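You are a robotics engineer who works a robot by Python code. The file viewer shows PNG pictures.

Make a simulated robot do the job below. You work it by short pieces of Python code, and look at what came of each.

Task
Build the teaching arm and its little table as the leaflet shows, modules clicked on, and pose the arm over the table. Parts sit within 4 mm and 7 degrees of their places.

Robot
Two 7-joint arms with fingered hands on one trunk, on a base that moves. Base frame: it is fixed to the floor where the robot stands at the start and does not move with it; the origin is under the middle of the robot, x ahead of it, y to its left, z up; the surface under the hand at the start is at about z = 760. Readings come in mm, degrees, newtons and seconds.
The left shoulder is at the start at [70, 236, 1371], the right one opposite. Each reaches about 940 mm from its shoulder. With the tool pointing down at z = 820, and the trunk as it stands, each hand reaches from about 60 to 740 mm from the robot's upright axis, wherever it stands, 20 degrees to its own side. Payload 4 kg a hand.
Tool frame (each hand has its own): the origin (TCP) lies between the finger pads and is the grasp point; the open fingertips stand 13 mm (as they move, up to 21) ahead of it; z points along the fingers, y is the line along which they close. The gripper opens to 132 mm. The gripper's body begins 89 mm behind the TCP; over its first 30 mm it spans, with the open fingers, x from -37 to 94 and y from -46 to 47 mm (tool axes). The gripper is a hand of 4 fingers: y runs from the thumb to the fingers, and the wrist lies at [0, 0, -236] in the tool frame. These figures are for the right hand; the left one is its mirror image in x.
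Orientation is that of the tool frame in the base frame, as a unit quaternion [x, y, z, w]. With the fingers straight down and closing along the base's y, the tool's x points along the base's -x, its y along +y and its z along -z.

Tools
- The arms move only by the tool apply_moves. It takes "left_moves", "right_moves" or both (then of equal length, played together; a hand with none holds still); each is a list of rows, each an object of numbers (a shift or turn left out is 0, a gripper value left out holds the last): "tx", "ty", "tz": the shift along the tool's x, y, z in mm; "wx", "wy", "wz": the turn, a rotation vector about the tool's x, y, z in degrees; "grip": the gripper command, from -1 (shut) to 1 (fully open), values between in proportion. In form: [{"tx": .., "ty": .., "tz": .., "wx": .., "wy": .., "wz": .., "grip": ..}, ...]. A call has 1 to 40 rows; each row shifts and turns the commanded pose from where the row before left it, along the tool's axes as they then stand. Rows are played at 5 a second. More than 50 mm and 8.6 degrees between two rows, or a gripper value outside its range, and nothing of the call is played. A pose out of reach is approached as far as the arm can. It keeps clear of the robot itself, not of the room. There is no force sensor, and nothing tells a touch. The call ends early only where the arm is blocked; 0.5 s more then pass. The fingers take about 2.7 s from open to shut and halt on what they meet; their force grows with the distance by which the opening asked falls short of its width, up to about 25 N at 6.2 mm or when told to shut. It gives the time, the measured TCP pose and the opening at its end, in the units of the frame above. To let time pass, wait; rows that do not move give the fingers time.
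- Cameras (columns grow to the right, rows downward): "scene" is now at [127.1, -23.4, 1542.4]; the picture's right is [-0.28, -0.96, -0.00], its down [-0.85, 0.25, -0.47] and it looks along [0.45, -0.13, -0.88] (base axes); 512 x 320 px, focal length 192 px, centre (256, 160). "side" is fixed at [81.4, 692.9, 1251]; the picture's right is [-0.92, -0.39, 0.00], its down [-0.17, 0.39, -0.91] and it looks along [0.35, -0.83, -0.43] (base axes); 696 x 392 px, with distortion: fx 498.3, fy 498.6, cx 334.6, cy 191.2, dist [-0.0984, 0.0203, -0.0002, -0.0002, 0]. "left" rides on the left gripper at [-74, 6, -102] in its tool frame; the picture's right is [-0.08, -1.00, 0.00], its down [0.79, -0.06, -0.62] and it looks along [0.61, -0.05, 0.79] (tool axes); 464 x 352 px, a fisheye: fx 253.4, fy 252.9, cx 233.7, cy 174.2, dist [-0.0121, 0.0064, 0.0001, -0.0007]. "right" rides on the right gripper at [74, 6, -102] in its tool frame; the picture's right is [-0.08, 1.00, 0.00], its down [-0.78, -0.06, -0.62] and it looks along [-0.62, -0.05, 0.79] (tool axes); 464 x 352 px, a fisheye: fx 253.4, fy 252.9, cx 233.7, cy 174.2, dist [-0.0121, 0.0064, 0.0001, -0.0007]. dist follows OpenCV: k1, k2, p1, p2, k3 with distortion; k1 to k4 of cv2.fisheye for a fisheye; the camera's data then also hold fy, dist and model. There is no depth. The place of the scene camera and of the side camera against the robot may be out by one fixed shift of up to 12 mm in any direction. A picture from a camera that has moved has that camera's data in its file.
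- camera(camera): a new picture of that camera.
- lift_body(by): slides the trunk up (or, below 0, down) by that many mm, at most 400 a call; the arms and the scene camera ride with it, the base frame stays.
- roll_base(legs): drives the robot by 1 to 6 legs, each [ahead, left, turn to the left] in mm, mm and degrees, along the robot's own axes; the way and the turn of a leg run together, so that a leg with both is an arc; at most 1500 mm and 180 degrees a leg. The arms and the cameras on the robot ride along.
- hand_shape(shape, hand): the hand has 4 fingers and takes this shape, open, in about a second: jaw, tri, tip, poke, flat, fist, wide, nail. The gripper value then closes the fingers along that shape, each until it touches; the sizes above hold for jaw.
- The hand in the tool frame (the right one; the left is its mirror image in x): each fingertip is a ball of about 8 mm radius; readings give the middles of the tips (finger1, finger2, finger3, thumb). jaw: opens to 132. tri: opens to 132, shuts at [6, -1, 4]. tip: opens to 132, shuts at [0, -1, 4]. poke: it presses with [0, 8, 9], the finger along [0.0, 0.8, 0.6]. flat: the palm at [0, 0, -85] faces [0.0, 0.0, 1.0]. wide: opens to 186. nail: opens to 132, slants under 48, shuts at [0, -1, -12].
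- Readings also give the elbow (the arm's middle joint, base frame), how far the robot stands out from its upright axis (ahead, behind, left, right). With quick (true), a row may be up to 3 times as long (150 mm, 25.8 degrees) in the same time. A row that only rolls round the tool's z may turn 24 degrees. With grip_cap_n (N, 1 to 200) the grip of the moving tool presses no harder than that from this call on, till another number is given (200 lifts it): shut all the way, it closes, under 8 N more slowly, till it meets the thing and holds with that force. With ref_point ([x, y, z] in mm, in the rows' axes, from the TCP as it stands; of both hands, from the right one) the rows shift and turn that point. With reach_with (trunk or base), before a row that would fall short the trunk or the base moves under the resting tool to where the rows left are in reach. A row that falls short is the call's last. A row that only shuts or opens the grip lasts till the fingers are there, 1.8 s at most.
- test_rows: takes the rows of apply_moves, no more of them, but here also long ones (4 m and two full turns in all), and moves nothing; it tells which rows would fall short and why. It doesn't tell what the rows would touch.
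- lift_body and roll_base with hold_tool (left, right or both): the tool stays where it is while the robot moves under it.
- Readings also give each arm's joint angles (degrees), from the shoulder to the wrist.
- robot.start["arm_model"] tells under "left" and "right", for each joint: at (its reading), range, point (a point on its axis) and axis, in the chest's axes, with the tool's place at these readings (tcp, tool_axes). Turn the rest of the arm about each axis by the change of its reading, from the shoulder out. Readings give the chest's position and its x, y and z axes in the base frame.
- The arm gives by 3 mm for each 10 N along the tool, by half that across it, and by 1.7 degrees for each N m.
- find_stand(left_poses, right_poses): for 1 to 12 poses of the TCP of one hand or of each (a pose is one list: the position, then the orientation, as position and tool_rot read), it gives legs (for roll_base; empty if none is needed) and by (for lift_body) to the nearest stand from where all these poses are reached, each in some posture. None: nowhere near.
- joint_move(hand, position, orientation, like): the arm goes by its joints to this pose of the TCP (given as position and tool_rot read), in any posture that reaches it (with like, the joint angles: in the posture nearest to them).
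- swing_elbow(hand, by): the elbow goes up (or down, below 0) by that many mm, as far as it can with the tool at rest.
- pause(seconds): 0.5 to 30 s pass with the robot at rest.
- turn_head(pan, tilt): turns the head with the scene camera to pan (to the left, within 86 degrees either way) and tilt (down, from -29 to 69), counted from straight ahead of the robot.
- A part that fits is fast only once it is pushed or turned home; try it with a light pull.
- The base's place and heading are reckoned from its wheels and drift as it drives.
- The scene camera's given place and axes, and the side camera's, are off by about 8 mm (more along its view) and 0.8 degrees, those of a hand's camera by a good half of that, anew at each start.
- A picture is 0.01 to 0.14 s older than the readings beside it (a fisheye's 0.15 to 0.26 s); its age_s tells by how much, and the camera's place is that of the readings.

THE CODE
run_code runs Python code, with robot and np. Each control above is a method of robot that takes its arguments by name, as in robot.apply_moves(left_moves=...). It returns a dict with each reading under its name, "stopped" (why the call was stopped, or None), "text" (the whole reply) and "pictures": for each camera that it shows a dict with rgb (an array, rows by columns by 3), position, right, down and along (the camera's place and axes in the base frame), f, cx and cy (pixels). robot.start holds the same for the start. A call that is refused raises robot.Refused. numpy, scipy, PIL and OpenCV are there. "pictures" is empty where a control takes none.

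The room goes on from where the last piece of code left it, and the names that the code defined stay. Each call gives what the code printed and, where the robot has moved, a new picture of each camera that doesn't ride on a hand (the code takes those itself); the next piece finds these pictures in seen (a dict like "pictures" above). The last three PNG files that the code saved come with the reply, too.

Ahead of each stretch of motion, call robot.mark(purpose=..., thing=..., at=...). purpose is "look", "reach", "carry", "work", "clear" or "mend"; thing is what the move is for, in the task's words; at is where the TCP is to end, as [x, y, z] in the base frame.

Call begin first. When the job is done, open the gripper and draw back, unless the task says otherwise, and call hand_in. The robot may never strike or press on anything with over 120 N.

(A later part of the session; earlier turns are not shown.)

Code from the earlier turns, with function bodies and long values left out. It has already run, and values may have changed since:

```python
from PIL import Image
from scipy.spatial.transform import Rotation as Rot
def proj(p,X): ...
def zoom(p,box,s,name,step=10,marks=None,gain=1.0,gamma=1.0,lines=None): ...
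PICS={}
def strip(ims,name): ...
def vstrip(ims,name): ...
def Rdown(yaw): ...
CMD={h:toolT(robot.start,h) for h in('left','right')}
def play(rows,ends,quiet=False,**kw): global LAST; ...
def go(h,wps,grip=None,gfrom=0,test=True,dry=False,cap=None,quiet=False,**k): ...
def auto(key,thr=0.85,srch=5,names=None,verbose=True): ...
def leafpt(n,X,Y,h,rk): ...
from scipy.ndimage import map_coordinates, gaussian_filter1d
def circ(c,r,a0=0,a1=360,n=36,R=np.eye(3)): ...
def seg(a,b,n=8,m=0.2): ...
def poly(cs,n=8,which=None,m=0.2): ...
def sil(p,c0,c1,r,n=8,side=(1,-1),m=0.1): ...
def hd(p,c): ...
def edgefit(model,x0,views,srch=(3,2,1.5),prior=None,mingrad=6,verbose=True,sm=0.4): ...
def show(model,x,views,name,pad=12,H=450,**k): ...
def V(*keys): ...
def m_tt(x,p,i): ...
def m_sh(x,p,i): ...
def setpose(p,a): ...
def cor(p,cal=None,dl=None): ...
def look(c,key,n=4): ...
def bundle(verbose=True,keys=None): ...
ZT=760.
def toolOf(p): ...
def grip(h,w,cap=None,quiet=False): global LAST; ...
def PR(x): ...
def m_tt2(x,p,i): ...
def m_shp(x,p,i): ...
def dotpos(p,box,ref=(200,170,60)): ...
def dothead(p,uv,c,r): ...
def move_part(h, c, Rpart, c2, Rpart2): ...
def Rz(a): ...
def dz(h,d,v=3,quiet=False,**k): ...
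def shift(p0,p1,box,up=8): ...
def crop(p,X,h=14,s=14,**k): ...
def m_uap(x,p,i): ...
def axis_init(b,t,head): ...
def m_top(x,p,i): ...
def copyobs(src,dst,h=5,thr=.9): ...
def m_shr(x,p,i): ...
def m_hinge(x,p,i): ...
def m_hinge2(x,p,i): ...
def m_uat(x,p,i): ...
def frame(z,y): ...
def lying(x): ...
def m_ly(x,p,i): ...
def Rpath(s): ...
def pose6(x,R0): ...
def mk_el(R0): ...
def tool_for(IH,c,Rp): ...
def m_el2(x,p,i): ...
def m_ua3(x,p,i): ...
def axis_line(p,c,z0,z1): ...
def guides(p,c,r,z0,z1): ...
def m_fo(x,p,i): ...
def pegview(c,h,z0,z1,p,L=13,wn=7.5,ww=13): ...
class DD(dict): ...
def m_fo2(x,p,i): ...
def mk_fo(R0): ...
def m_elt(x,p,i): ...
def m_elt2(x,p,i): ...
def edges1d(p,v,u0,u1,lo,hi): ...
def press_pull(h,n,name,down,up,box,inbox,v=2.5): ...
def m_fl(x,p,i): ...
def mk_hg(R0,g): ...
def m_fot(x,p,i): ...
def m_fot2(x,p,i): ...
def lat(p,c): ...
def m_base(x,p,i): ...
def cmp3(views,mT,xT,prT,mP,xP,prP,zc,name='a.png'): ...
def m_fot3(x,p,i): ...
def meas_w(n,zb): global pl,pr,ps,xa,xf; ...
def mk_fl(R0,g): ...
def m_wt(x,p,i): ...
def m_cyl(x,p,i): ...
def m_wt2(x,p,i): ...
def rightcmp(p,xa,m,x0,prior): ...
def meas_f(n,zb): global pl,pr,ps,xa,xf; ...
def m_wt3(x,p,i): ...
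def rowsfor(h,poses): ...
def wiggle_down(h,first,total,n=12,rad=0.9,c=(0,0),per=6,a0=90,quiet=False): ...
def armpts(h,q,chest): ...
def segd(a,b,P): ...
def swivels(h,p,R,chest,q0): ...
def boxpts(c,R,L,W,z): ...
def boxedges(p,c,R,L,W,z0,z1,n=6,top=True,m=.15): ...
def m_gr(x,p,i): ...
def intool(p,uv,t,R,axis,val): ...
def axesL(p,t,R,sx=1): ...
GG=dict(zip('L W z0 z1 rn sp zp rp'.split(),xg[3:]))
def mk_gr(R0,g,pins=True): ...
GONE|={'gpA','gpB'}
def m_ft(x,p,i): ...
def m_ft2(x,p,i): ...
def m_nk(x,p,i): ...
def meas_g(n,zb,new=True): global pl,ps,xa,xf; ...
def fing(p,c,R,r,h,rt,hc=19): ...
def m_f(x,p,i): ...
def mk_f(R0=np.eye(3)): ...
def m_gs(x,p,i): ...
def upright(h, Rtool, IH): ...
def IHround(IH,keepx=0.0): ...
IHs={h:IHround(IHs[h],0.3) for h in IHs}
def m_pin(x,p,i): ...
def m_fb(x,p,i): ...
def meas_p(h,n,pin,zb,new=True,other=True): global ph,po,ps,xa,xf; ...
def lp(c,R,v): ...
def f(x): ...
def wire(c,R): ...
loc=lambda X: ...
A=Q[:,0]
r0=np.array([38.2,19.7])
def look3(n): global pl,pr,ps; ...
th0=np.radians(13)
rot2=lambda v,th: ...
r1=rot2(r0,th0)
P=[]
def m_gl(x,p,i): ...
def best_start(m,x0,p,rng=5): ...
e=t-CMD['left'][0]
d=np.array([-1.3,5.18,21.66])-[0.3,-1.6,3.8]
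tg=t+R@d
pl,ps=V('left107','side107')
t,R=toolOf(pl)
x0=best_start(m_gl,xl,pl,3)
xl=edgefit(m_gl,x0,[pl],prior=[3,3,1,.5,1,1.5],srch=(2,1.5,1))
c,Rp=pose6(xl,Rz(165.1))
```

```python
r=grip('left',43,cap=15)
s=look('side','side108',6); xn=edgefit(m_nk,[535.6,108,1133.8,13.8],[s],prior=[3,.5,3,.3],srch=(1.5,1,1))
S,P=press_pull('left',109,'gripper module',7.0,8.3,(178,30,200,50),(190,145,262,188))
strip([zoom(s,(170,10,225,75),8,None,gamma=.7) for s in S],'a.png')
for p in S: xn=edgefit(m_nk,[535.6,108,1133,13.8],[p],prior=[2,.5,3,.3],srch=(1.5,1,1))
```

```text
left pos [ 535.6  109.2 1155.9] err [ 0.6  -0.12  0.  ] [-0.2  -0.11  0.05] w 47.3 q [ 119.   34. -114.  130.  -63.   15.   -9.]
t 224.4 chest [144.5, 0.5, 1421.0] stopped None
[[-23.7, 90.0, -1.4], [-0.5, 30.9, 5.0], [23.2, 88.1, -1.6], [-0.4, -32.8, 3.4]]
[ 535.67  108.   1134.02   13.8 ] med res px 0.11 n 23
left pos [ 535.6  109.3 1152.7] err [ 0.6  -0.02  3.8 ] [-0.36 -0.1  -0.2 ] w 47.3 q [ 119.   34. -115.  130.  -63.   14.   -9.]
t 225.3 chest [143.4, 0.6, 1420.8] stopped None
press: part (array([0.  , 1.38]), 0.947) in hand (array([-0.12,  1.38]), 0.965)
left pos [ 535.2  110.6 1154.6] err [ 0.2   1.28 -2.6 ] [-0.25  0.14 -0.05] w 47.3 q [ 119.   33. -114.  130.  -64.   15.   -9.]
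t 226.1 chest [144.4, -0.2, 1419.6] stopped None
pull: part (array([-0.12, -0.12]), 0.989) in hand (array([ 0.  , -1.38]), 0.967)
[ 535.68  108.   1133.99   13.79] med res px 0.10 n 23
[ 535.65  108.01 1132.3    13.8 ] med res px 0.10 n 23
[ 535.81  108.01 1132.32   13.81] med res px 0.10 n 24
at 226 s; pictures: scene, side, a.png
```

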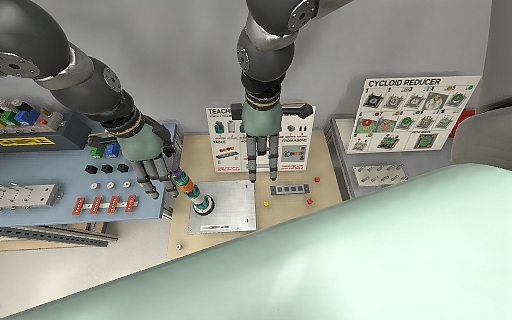

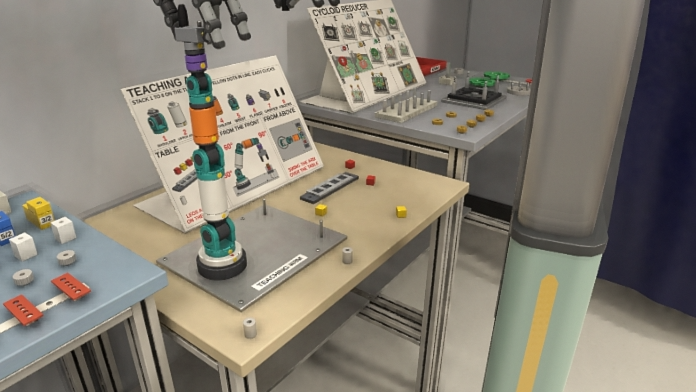

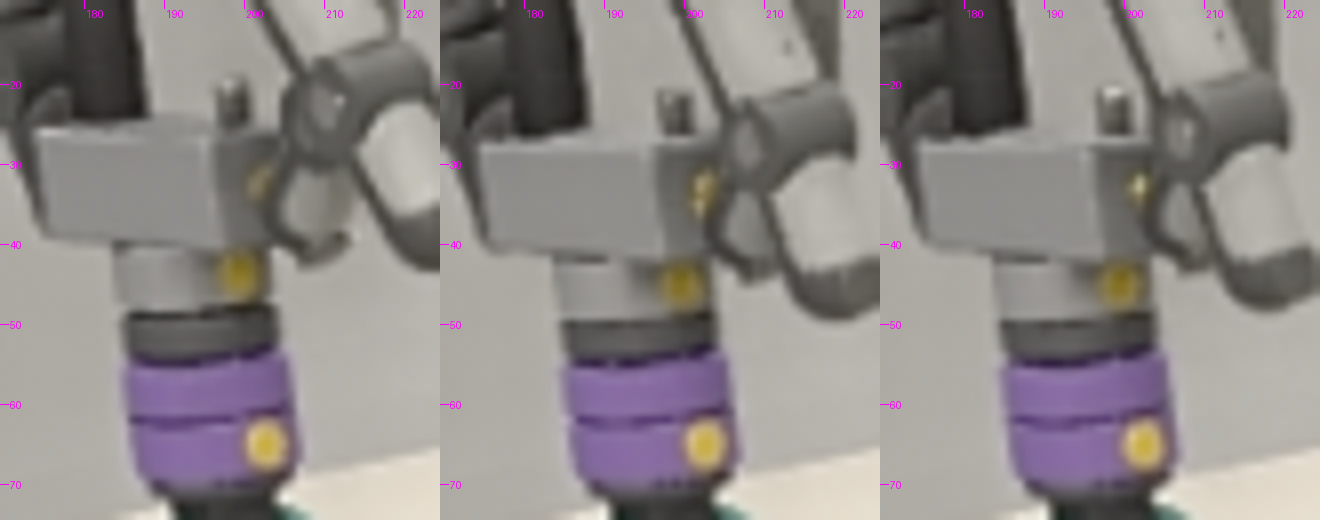

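```python
dz('left',-2.3,v=4)
t,R=CMD['left']
robot.mark(purpose='clear',thing='gripper module',at=[600.,330.,1195.])
grip('left',73,quiet=True)
s=look('side','side112',6); xn=edgefit(m_nk,[535.6,108,1133,13.8],[s],prior=[2,.5,3,.3],srch=(1.5,1,1))
side_dir=np.array([np.cos(np.radians(75.1)),np.sin(np.radians(75.1)),0])
r=go('left',[(t+side_dir*45+[1,0,8],R),((600,330,1195),Rdown(70))],v=30,rnd=15)
pl=look('left','left113',8); ps=look('side','side113',10); pr=look('right','right113',8); auto('left113'); auto('right113',verbose=False); bundle(False); pl,ps,pr=V('left113','side113','right113')
xn=edgefit(m_nk,[535.6,108,1133,13.8],[ps],prior=[2,.5,3,.3],srch=(1.5,1,1))
strip([zoom(ps,(165,0,225,75),9,None,gamma=.7),crop(pl,(535,108,1150),37,9,gamma=.7),crop(pr,(535,108,1150),37,9,gamma=.7)],'a.png')
```

```text
left pos [ 535.5  110.8 1154.2] err [ 0.5   1.48 -0.7 ] [-0.18  0.05 -0.05] w 47.1 q [ 120.   33. -115.  130.  -63.   15.   -9.]
t 226.9 chest [144.0, -0.3, 1419.4] stopped None
[ 535.07  107.99 1132.32   13.8 ] med res px 0.10 n 24
left pos [ 600.2  332.2 1194.2] err [ 0.2  2.2 -0.8] [-0.13  0.19 -0.2 ] w 71.5 q [ 133.   57. -129.  117.  -78.   19.  -55.]
t 232.2 chest [144.5, 2.9, 1421.1] stopped None
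left113 k1(0.94 -0.3,0.5) k2(0.93 -0.6,-0.3) k3(0.95 0.0,1.1) k4(0.91 -0.6,1.7) hL(0.88 0.1,2.1) legM(0.87 -0.3,1.5) legL(0.96 0.7,0.8) Lgr(0.89 -0.6,0.0) Lfo(0.96 -0.6,0.0) Llg(0.91 -0.4,0.4) Lel(0.96 -0.5,0.3) Lfa(0.97 -1.4,0.6) Lcu(0.96 -0.7,0.2)
[ 535.1   107.99 1132.32   13.8 ] med res px 0.10 n 24
at 232 s; pictures: scene, side, a.png
```

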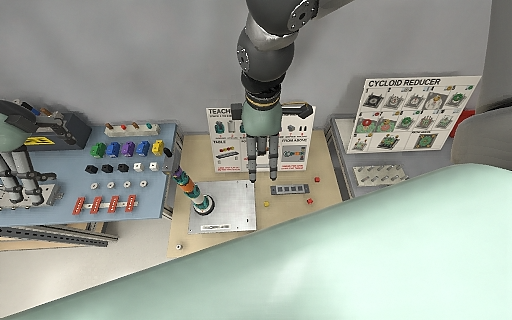

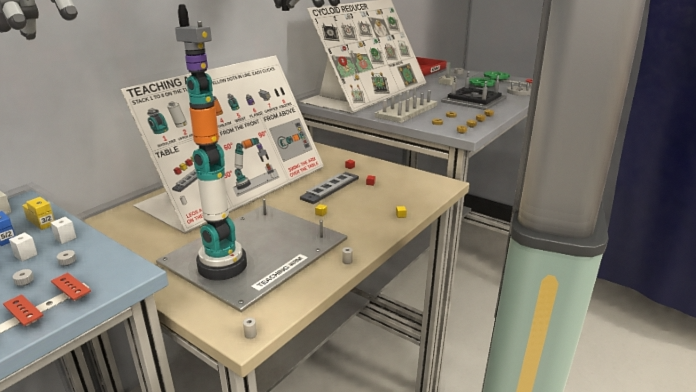

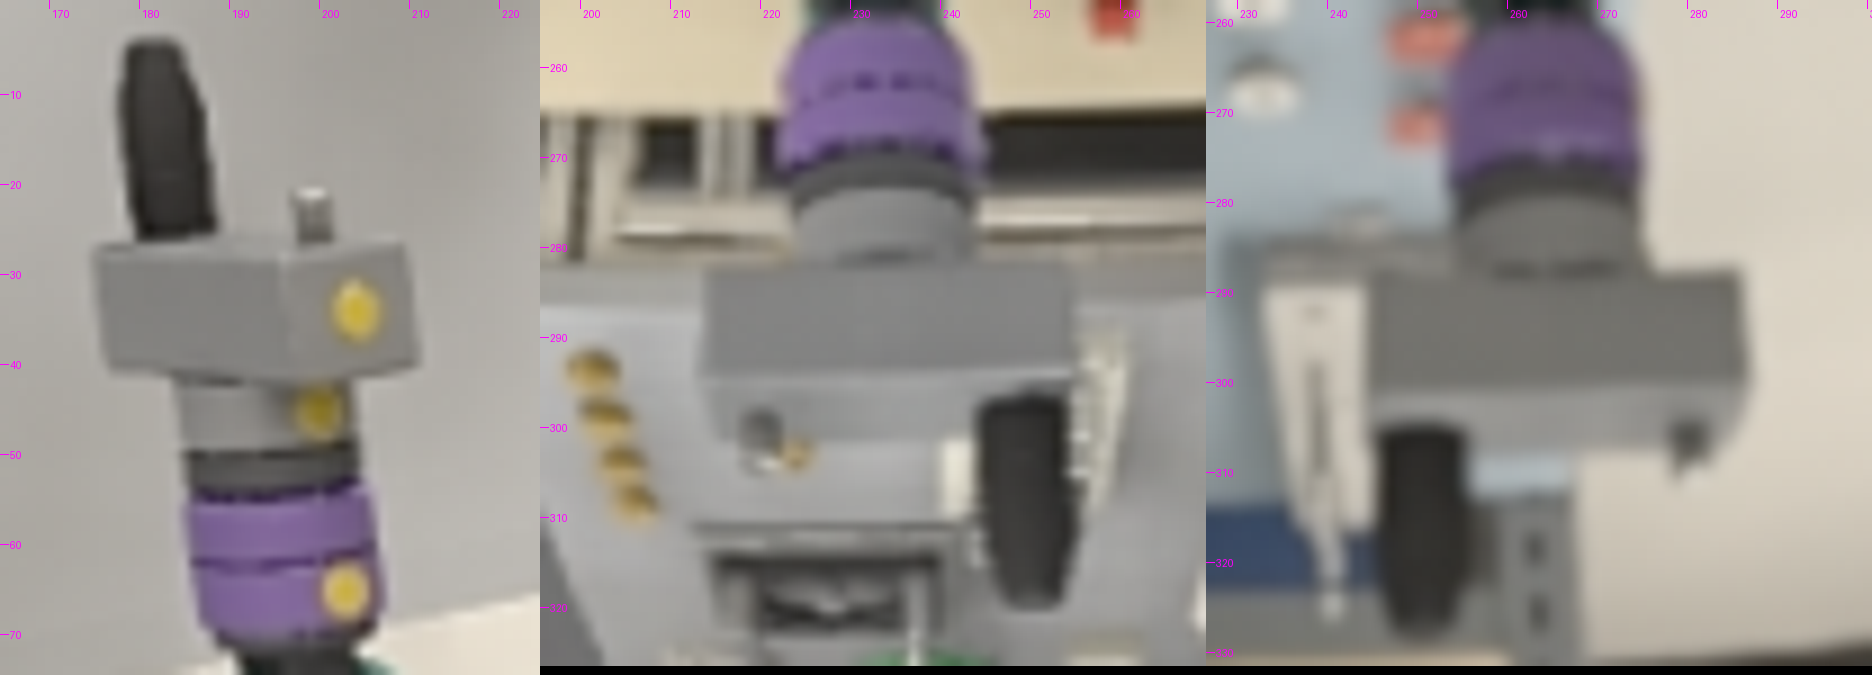

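```python
xs=edgefit(m_gs,[535.1,108,1132,0,0,0],[ps],prior=[1,.3,2,.3,1,1],srch=(2,1.5,1))
c,R=pose6(xs,Rz(165.1)); pinF=c+R@[GG['sp']/2,0,GG['z1']]; pinB=c+R@[-GG['sp']/2,0,GG['z1']]; print(pinF,pinB)
Rt=Rot.from_rotvec(np.radians([-0.3,0.25,0])).as_matrix()@upright('right',Rdown(0),IHs['right']); tt=np.array([pinF[0],pinF[1]+3.2,pinF[2]+15.5-3])-Rt@IHs['right'][0]
robot.mark(purpose='carry',thing='second black finger onto the front pin',at=[float(tt[0]),float(tt[1]),float(tt[2]-15)])
r=go('right',[((508,-10,1210),Rdown(35)),(tt+[-3,-25,18],Rt),(tt,Rt)],v=30,w=8,rnd=15)
meas_p('right',114,pinF,pinF[2]+15.5)
```

```text
[ 535.16  108.   1131.91   -0.      1.25   -0.14] med res px 0.12 n 35
[ 518.35  112.69 1161.33] [ 553.23  103.32 1160.57]
right pos [ 519.2  115.  1194.8] err [ 1.56 -1.46  3.43] [ 0.43 -0.36 -0.  ] w 12.8 q [ 119.   -4. -101.  106.  -67.   23.  112.]
t 235.8 chest [144.6, 2.8, 1419.8] stopped None
[ 520.    113.8  1177.25    0.65    1.28] med res px 0.15 n 27
gap to block 16.0 hand diff [-0.48  1.78] lat 1.76 [0.04 1.  ] side 0.74 -> solve [-0.43  1.78] r 2.713292435568997 6.2887013557213916
  other lat -2.91 [ 0.94 -0.33]
at 236 s; pictures: scene, side, a.png
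```

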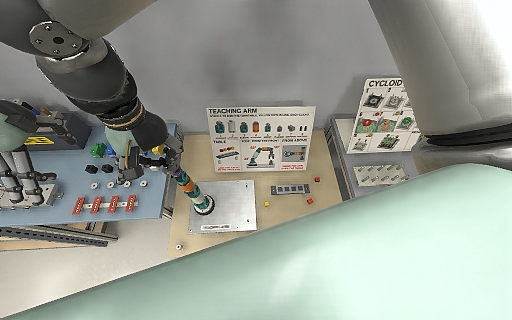

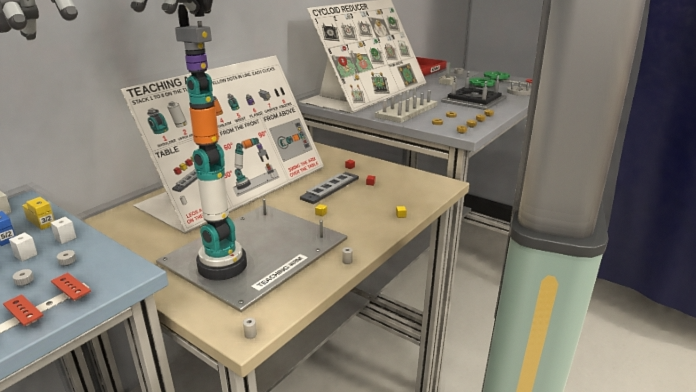

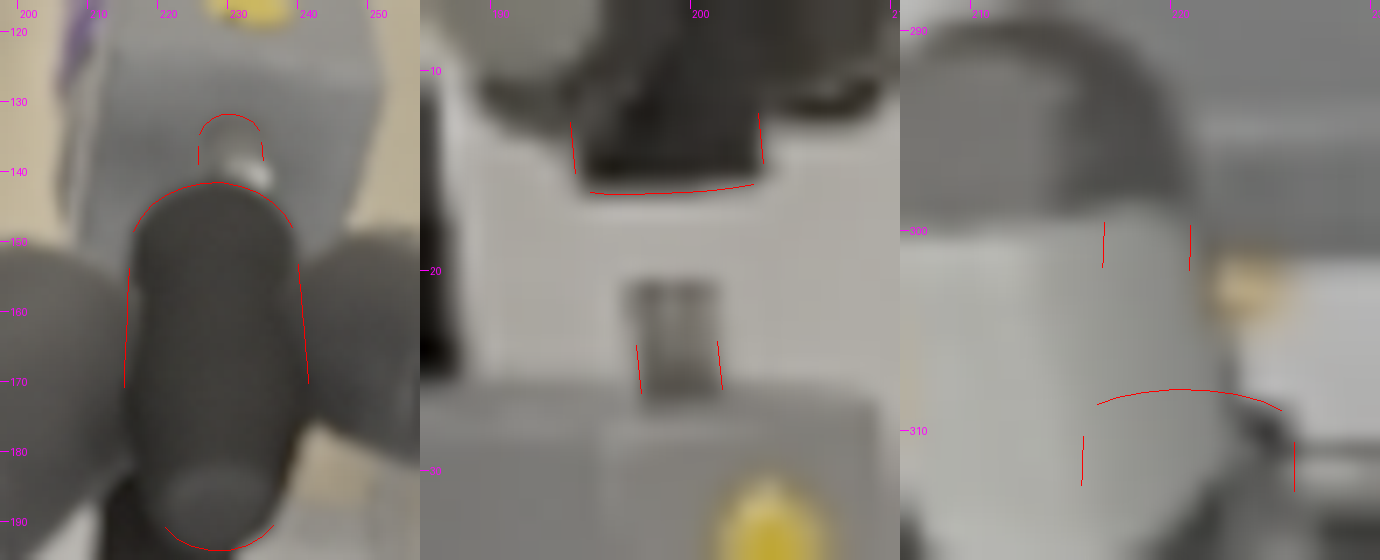

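```python
t,R=CMD['right']; r=go('right',[(t+[-0.45,1.8,-4.5],R)],v=4,ease=False,test=False)
meas_p('right',115,pinF,pinF[2]+11.5,other=False)
```

```text
right pos [ 518.2  115.7 1189.9] err [ 1.01 -2.56  3.03] [ 0.43 -0.36 -0.  ] w 12.8 q [ 119.   -4. -101.  106.  -67.   22.  112.]
t 236.7 chest [144.6, 3.0, 1419.8] stopped None
[ 518.67  114.28 1172.71    0.41    3.23] med res px 0.16 n 24
gap to block 11.7 hand diff [1.39 1.82] lat 1.88 [0.04 1.  ] side 0.61 -> solve [-0.71  1.92] r 2.708844895708914 6.471283408707903
at 237 s; pictures: scene, side, a.png
```

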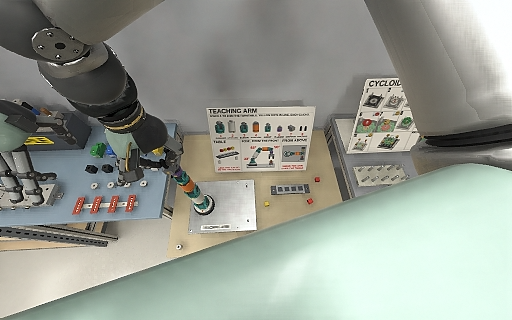

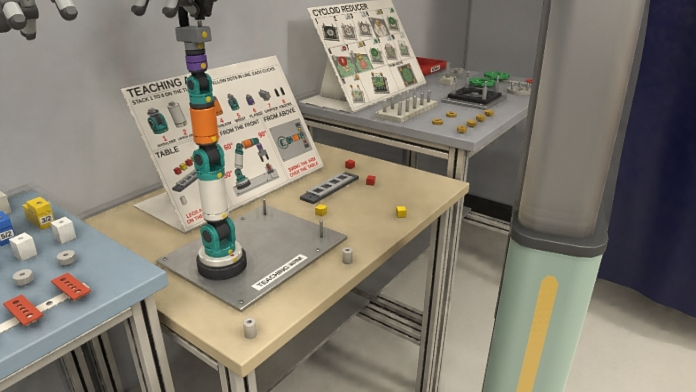

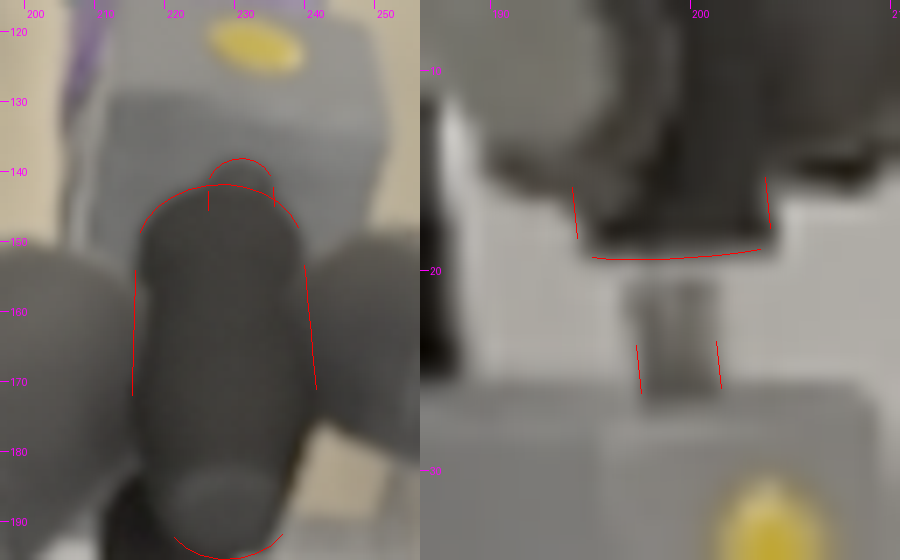

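```python
t,R=CMD['right']; r=go('right',[(t+[-0.4,1.8,-0.4],R)],v=4,ease=False,test=False)
meas_p('right',116,pinF,pinF[2]+11.3,other=False)
```

```text
right pos [ 517.6  116.9 1189.3] err [ 0.81 -3.16  2.83] [ 0.43 -0.36 -0.  ] w 12.8 q [ 119.   -4. -101.  106.  -67.   22.  112.]
t 238.0 chest [144.6, 3.1, 1419.8] stopped None
[ 518.37  116.03 1171.64    0.43    0.92] med res px 0.11 n 23
gap to block 11.4 hand diff [ 1.66 -0.75] lat -0.62 [0.08 1.  ] side 0.10 -> solve [ 0.64 -0.67] r 2.7068824498977135 6.433120073654536
at 238 s; pictures: scene, side, a.png
```

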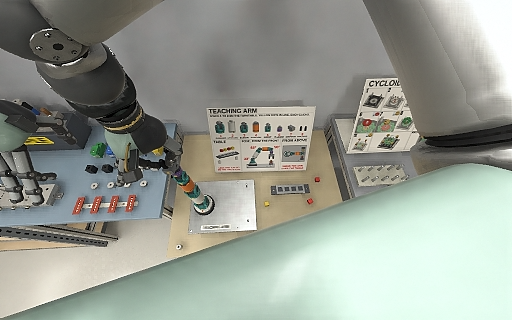

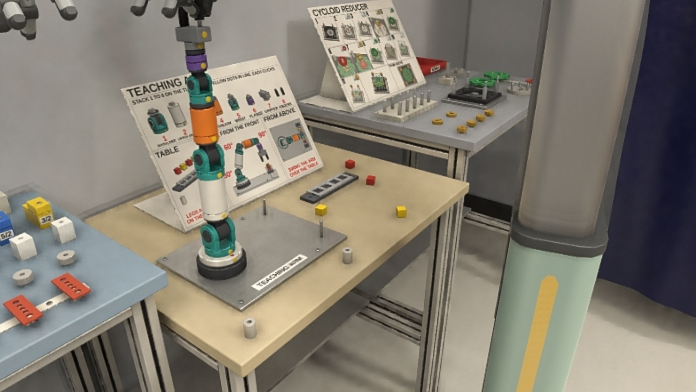

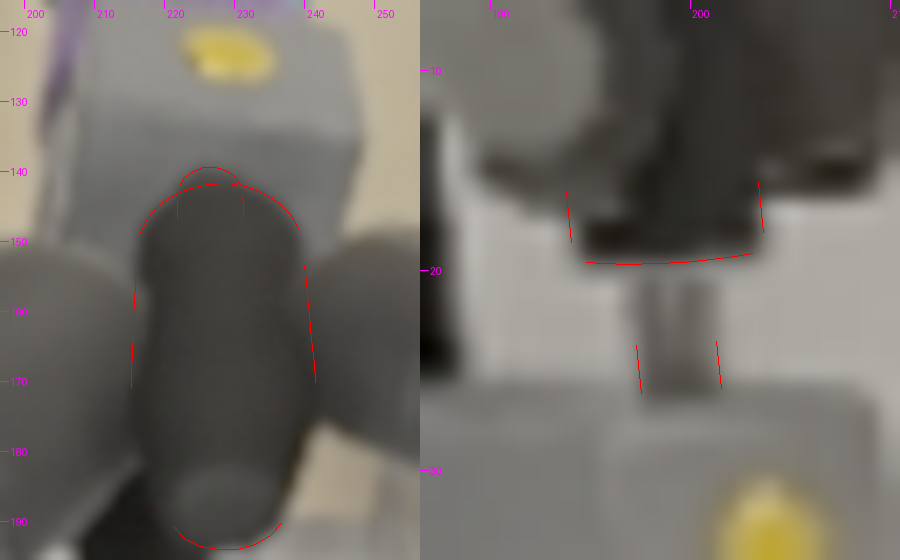

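```python
t,R=CMD['right']; s0=ps; p0=ph
r=go('right',[(t+[0.7,-0.25,-0.5],R),(t+[0.7,-0.25,-5.6],R)],v=1.3,rnd=0.2,ease=False,test=False)
pr=look('right','right117',4); ps=look('side','side117',6)
print('in hand',shift(p0,pr,(214,150,243,196)),'gripper',shift(s0,ps,(174,30,212,52)))
xn=edgefit(m_fb,np.r_[pinF[:2],1167.5,6.4],[ps],prior=[2,2,3,.5],srch=(2.5,1.5,1))
strip([zoom(pr,(170,90,310,210),4,None,gamma=.6),zoom(ps,(165,0,215,50),11,None,gamma=.6)],'a.png')
```

```text
right pos [ 518.6  114.6 1183.7] err [ 1.11 -5.21  2.83] [ 0.43 -0.36 -0.  ] w 12.8 q [ 118.   -4. -102.  106.  -66.   22.  112.]
t 239.2 chest [144.6, 3.0, 1419.8] stopped None
in hand (array([0.  , 0.25]), 0.985) gripper (array([0.12, 0.  ]), 0.992)
[ 518.16  112.58 1167.      6.47] med res px 0.10 n 18
at 239 s; pictures: scene, side, a.png
```

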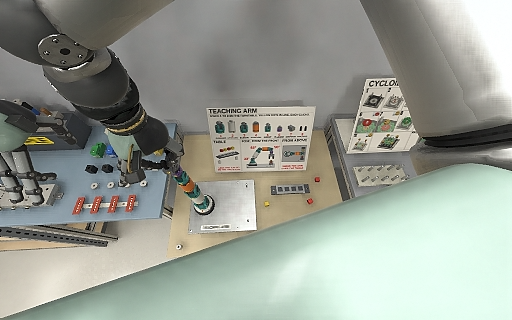

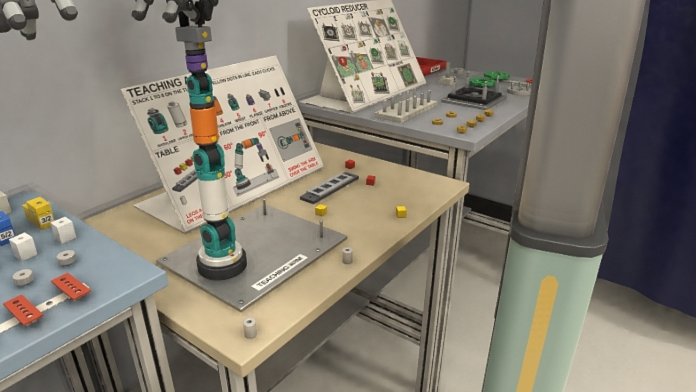

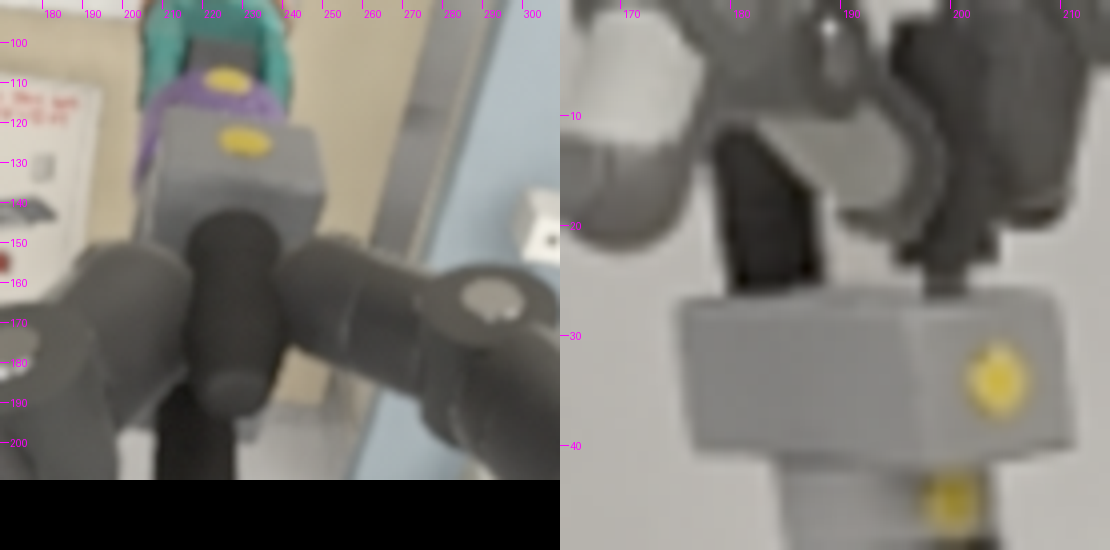

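```python
S,P=press_pull('right',118,'black finger',9.4,6.4,(194,16,207,27),(214,150,243,196))
strip([zoom(s,(165,0,215,75),7,None,gamma=.6) for s in S],'a.png')
print('gripper',shift(S[0],S[1],(174,30,212,50)),shift(S[0],S[2],(174,30,212,50)))
for p in S: xn=edgefit(m_nk,[535.1,108,1132.4,13.8],[p],prior=[2,.5,3,.3],srch=(1.5,1,1))
```

```text
right pos [ 517.1  117.3 1179.4] err [-0.39 -2.51  7.93] [ 0.55 -0.48 -0.  ] w 13.1 q [ 117.   -5. -102.  106.  -66.   21.  112.]
t 240.3 chest [143.1, 1.9, 1420.0] stopped None
press: part (array([0.88, 3.88]), 0.834) in hand (array([1.25, 1.12]), 0.91)
right pos [ 517.2  115.2 1179.7] err [-0.29 -4.61  1.83] [ 0.43 -0.36 -0.  ] w 12.8 q [ 118.   -4. -102.  106.  -66.   21.  112.]
t 241.2 chest [144.9, 4.1, 1420.3] stopped None
pull: part (array([-0.62, -1.12]), 0.957) in hand (array([-0.38, -0.75]), 0.99)
gripper (array([0.12, 0.38]), 0.972) (array([0.  , 0.12]), 0.988)
[ 534.91  107.99 1132.33   13.78] med res px 0.09 n 24
[ 534.63  107.99 1132.11   13.81] med res px 0.08 n 24
[ 534.92  107.99 1132.31   13.78] med res px 0.08 n 24
at 241 s; pictures: scene, side, a.png
```

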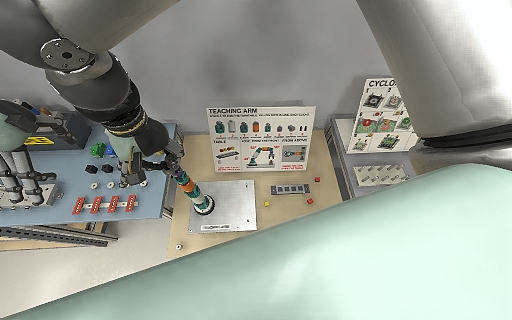

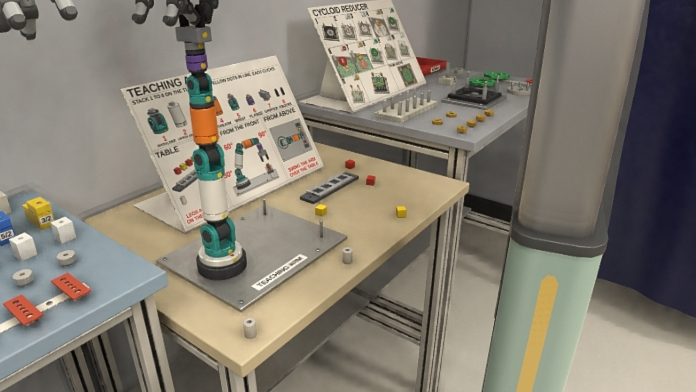

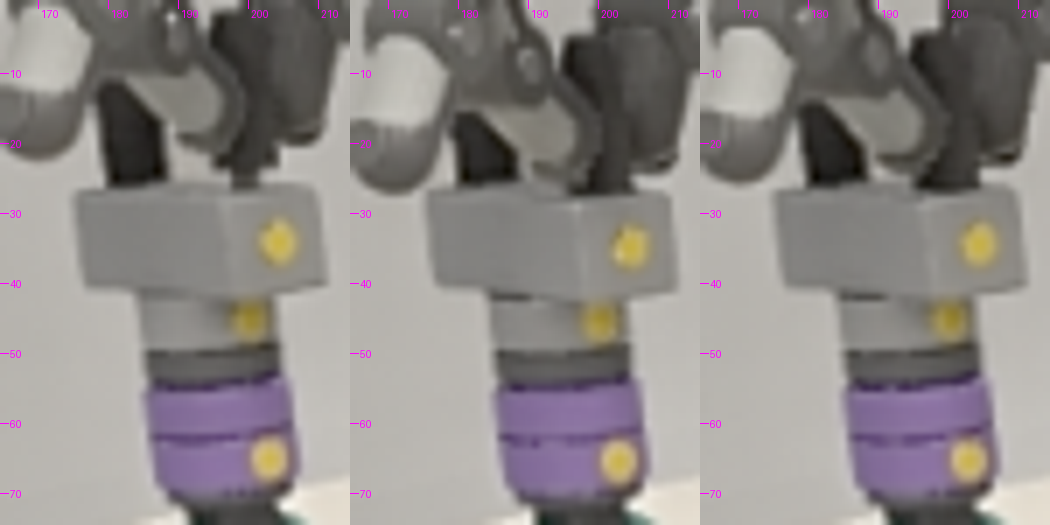

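```python
s=look('side','side121',16)
ims=[zoom(p,(175,12,213,40),15,None,gamma=.5) for p in (S[1],s)]
strip(ims,'a.png')
for p in (S[1],s):
    xs=edgefit(m_gs,[535.1,108,1132,0,1.2,0],[p],prior=[1,.3,2,.3,2,1],srch=(2,1.5,1)); c,R=pose6(xs,Rz(165.1)); pf=c+R@[18.06,0,GG['z1']]; pb=c+R@[-18.06,0,GG['z1']]
    def m_fbb(x,p,i): return [circ((x[0],x[1],x[2]+.2),6.45,hd(p,x[:3])-50,hd(p,x[:3])+50,10)]
    print('front gap',edgefit(m_fbb,pf+[0,0,.5],[p],prior=[.1,.1,3],srch=(1.5,1),verbose=False)[2]-pf[2],'back gap',edgefit(m_fbb,pb+[0,0,.5],[p],prior=[.1,.1,3],srch=(1.5,1),verbose=False)[2]-pb[2])
```

```text
[ 534.85  107.99 1131.67    0.01    0.09   -0.07] med res px 0.20 n 37
front gap 1.3664726031483951 back gap 1.4146435269162794
[ 535.07  108.   1132.04    0.      0.94   -0.25] med res px 0.25 n 25
front gap 1.313425049759644 back gap 1.067849460052912
at 241 s; pictures: a.png
```

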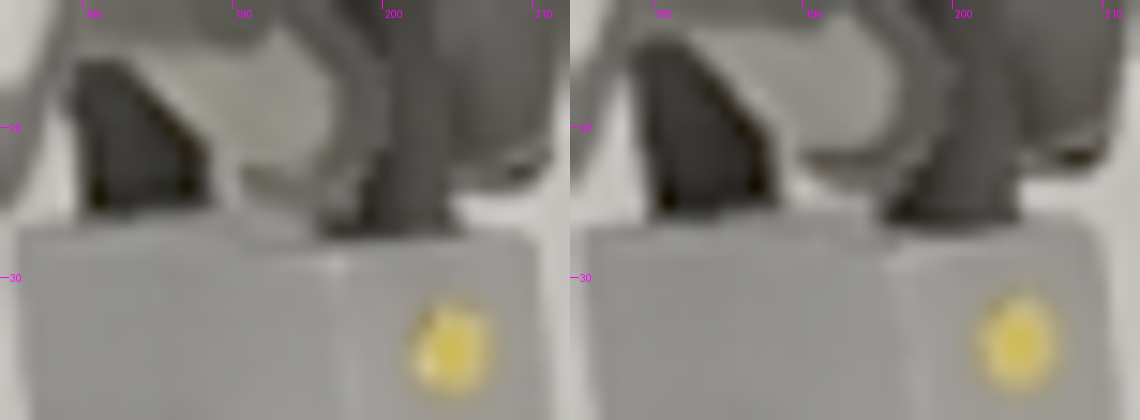

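```python
t,R=CMD['right']
robot.mark(purpose='clear',thing='black finger',at=[float(t[0]),float(t[1]),1218.])
dz('right',-0.9,v=4,quiet=True)
grip('right',28,quiet=True)
wps=[((t[0]-1,t[1]-1,1220),R),((430,60,1215),Rdown(25)),((370,5,1020),Rdown(60)),((345,3,880),Rdown(75)),((342.7,4,828),Rdown(75))]
go('right',wps,v=38,w=8,rnd=20,dry=True)
robot.mark(purpose='reach',thing='table leg',at=[342.7,4.,779.])
r=go('right',wps,v=38,w=8,rnd=20,grip=38,gfrom=.3)
pr=look('right','right122',6); ps=look('side','side122',12); pl=look('left','left122',8); auto('right122'); copyobs('left113','left122'); bundle(False); pr,ps,pl=V('right122','side122','left122')
xn=edgefit(m_nk,[535.1,108,1132.4,13.8],[ps],prior=[2,.5,3,.3],srch=(1.5,1,1))
strip([zoom(ps,(165,0,225,75),9,None,gamma=.7),crop(pl,(535,108,1160),37,9,gamma=.7)],'a.png')
Image.fromarray(np.asarray(pr['rgb'],np.uint8)).resize((928,704),Image.BICUBIC).save('b.png')
```

```text
16 every row is in reach
right pos [345.5   3.5 828.6] err [ 2.8 -0.5  0.6] [ 0.07 -0.09 -0.11] w 39.0 q [  66.   -3. -130.  109.  -60.  -34.   36.]
t 247.1 chest [142.5, 2.7, 1420.5] stopped None
right122 legM(0.97 0.3,1.4) legL(0.93 1.0,3.3)
[ 534.58  107.99 1132.28   13.81] med res px 0.10 n 24
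at 247 s; pictures: scene, side, a.png, b.png
```

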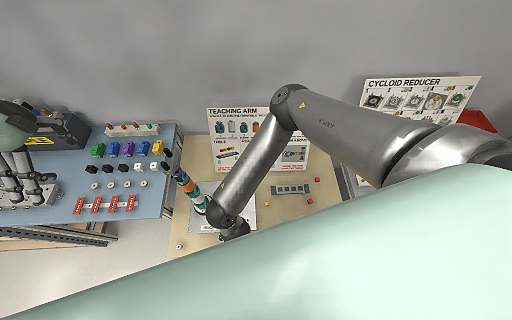

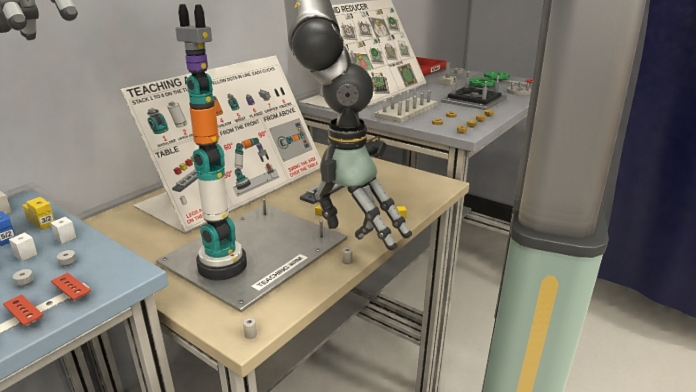

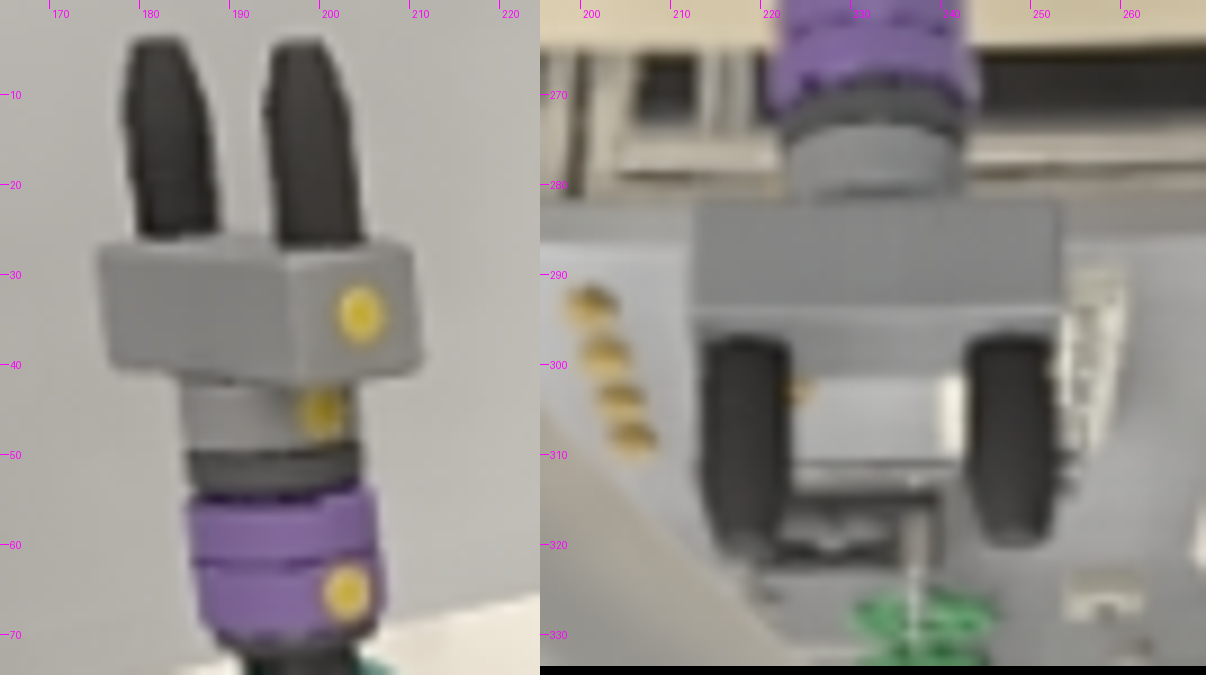

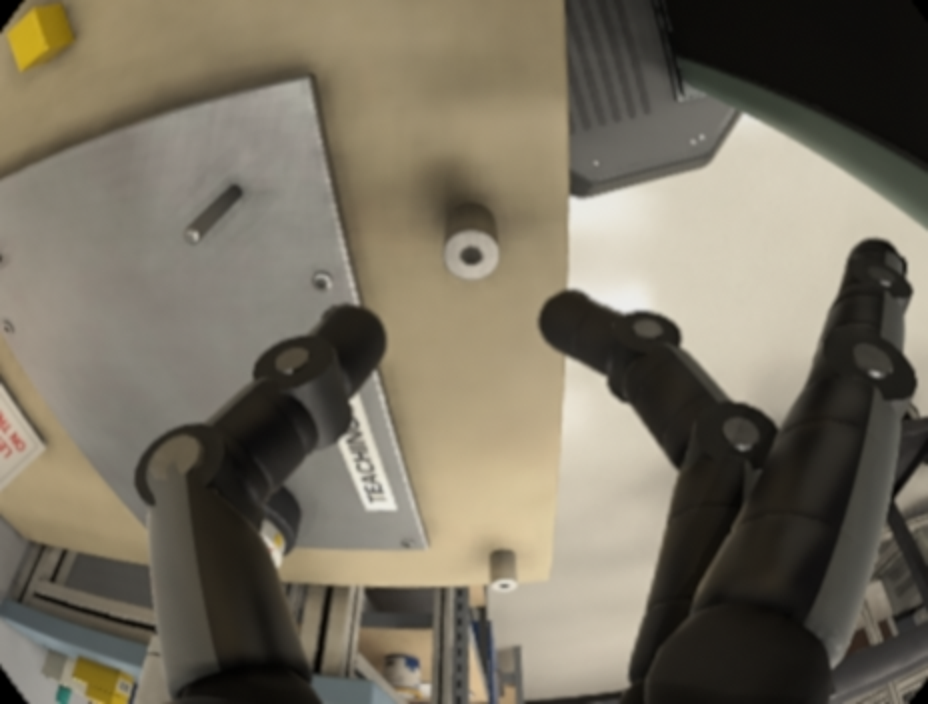

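```python
def legm(p,c,R,r,h,rh):
    z=R[:,2]; d=R.T@(p['position']-c); a=np.degrees(np.arctan2(d[1],d[0]))
    o=[circ(c+z*.2,r,a-70,a+70,12,R)]+sil(p,c+z*1,c+z*(h-1),r,8)+[circ(c+z*h,r,a+100,a+260,12,R)]
    if np.linalg.norm(d)<260: o+=[circ(c+z*h,rh,0,360,16,R),circ(c+z*h,r,a-60,a+60,8,R)]
    return o
def m_l(x,p,i): return legm(p,np.array([x[0],x[1],ZT]),np.eye(3),*x[2:5])
xlM=edgefit(m_l,[342.7,4,8.7,24.5,3.3],[pr,ps],srch=(4,3,2,1.5),prior=[5,5,2,4,2])
def m_st(x,p,i):
    cx,cy,r,zt=x; a=hd(p,(cx,cy,0)); return sil(p,(cx,cy,769),(cx,cy,zt-2),r,12)+[circ((cx,cy,767.5),r,a-60,a+60,5),circ((cx,cy,zt-.5),r*.85,a+130,a+230,4)]
xsF=edgefit(m_st,[413.4,-43,2.8,802.3],[pr,ps],srch=(3,2,1.5),prior=[3,3,1,2])
vstrip([show(m_l,xlM,[pr,ps],None,gamma=.8),show(m_st,xsF,[pr,ps],None,gamma=.8)],'a.png')
t,R=toolOf(pr); print(t,t-CMD['right'][0])
```

```text
[342.83   3.68   8.73  23.63   3.35] med res px 0.18 n 88
[413.53 -43.37   2.78 799.26] med res px 0.10 n 61
[345.37   2.53 828.31] [ 2.67 -1.47  0.31]
at 247 s; pictures: a.png
```

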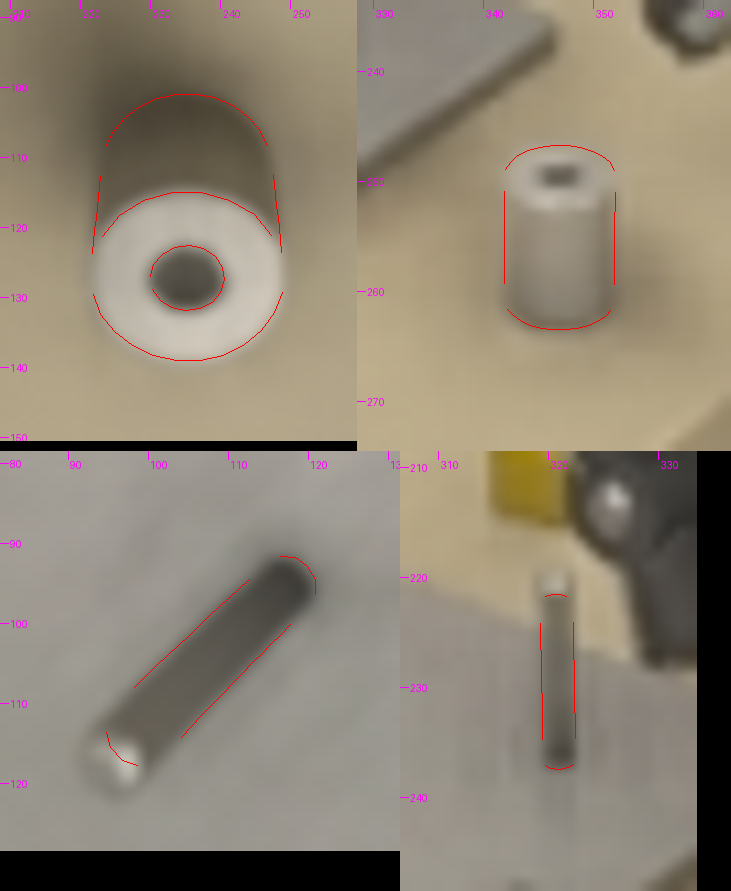

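```python
LG=tuple(xlM[2:5])
def mLg(x,p,i):
    c,R=pose6(np.r_[x[:5],0],np.eye(3)); return legm(p,c,R,*LG)
def descend_to(h,pic,c,Rg,z,ytool=-1.0,grip_=None,zmid=805,v=14):
    t,R=toolOf(pic); e=t-CMD[h][0]; tg=np.r_[c[:2],z]-Rg@np.array([0,ytool,0])-e
    return go(h,[(np.r_[tg[:2],zmid],Rg),(tg,Rg)],v=v,grip=grip_,rnd=5)
r=descend_to('right',pr,xlM,Rdown(75),777,grip_=32)
GONE|={'legM'}
pr=look('right','right123',4); t,R=toolOf(pr)
x0=best_start(mLg,np.r_[xlM[:2],ZT,0,0],pr,4); xx=edgefit(mLg,x0,[pr],prior=[5,5,2,.1,.1]); d=R.T@(xx[:3]-t); print('in tool',d)
zoom(pr,(160,100,310,220),5,'a.png',gamma=.7,lines=[proj(pr,a) for a,b in mLg(xx,pr,0)])
```

```text
right pos [340.4   6.5 779.2] err [1.21 1.1  2.51] [ 0.07 -0.09 -0.11] w 32.5 q [  57.    0. -128.   99.  -57.  -39.   24.]
t 248.6 chest [142.5, 2.5, 1420.2] stopped None
[342.38   5.71 760.52  -0.    -0.  ] med res px 0.19 n 59
in tool [-0.25 -2.02 18.42]
at 249 s; pictures: scene, side, a.png
```

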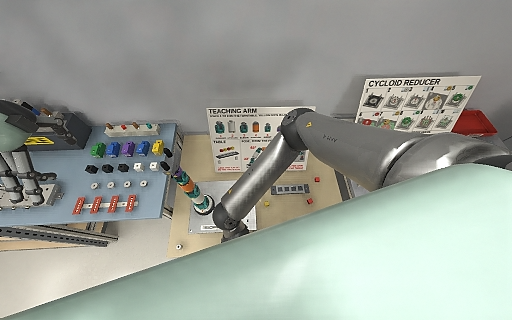

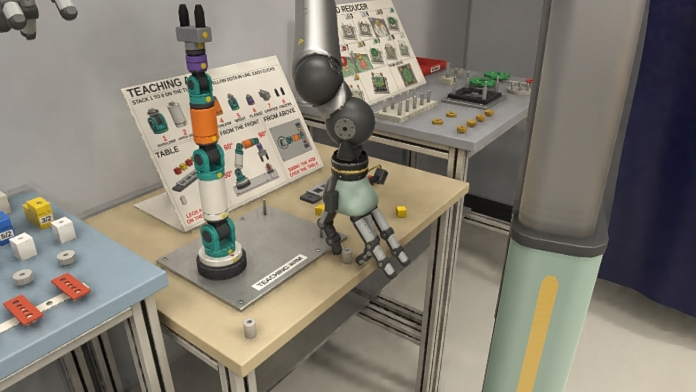

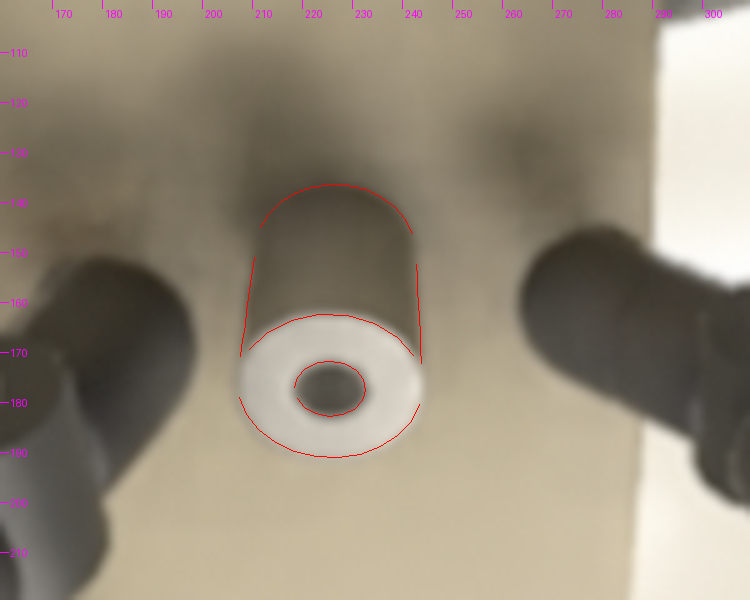

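```python
r=grip('right',9.5,cap=15)
t,R=CMD['right']; stB=np.array([556.45,-81.1,767.5]); stF=np.array([413.5,-43.2,767.5])
tt=np.r_[stB[:2],812.5]-R@np.array([-.2,-1.1,18.4])-[1.5,-0.5,1.5]
robot.mark(purpose='carry',thing='table leg onto the back stud',at=[float(tt[0]),float(tt[1]),785.])
r=go('right',[(t+[3,0,45],R),((420,-25,860),R),(tt+[-15,4,14],R),(tt,R)],v=32,rnd=20)
pr=look('right','right124',6); ps=look('side','side124',12); auto('right124'); bundle(False); pr,ps=V('right124','side124')
t,R=toolOf(pr); x0=np.r_[t+R@np.array([-.2,-1.1,18.4]),0,0]; xx=edgefit(mLg,x0,[pr],prior=[3,3,1,3,3]); c,Rp=pose6(np.r_[xx,0],np.eye(3)); IHs['right']=(R.T@(c-t),R.T@Rp); print(IHs['right'])
strip([zoom(pr,(170,70,300,210),5,None,gamma=.7,lines=[proj(pr,a) for a,b in mLg(xx,pr,0)+m_st(np.r_[stB[:2],2.78,803],pr,0)]),crop(ps,stB+[0,0,40],25,14,gamma=.8,lines=[proj(ps,a) for a,b in mLg(xx,ps,0)+m_st(np.r_[stB[:2],2.78,803],ps,0)])],'a.png')
```

```text
right pos [340.9   6.5 778.8] err [1.71 1.1  2.11] [ 0.14 -0.18 -0.11] w 16.8 q [  57.    0. -128.   99.  -57.  -39.   24.]
t 250.5 chest [142.5, 2.5, 1420.2] stopped None
[[22.8, 84.2, 2.1], [-0.1, 13.0, 4.5], [-23.1, 88.3, -0.9], [0.7, -16.1, 2.7]]
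right pos [556.5 -81.  831.2] err [ 2.66 -0.49  1.8 ] [ 0.42 -0.55  0.05] w 16.8 q [  73.   18. -121.   93.  -54.  -19.   -1.]
t 253.0 chest [146.3, 2.3, 1420.3] stopped None
right124 
[556.54 -81.65 814.36  -0.31  -2.24] med res px 0.24 n 57
(array([ 0.42, -0.37, 16.47]), array([[-0.26, -0.97, -0.  ],
       [-0.97,  0.26,  0.03],
       [-0.03,  0.01, -1.  ]]))
at 253 s; pictures: scene, side, a.png
```

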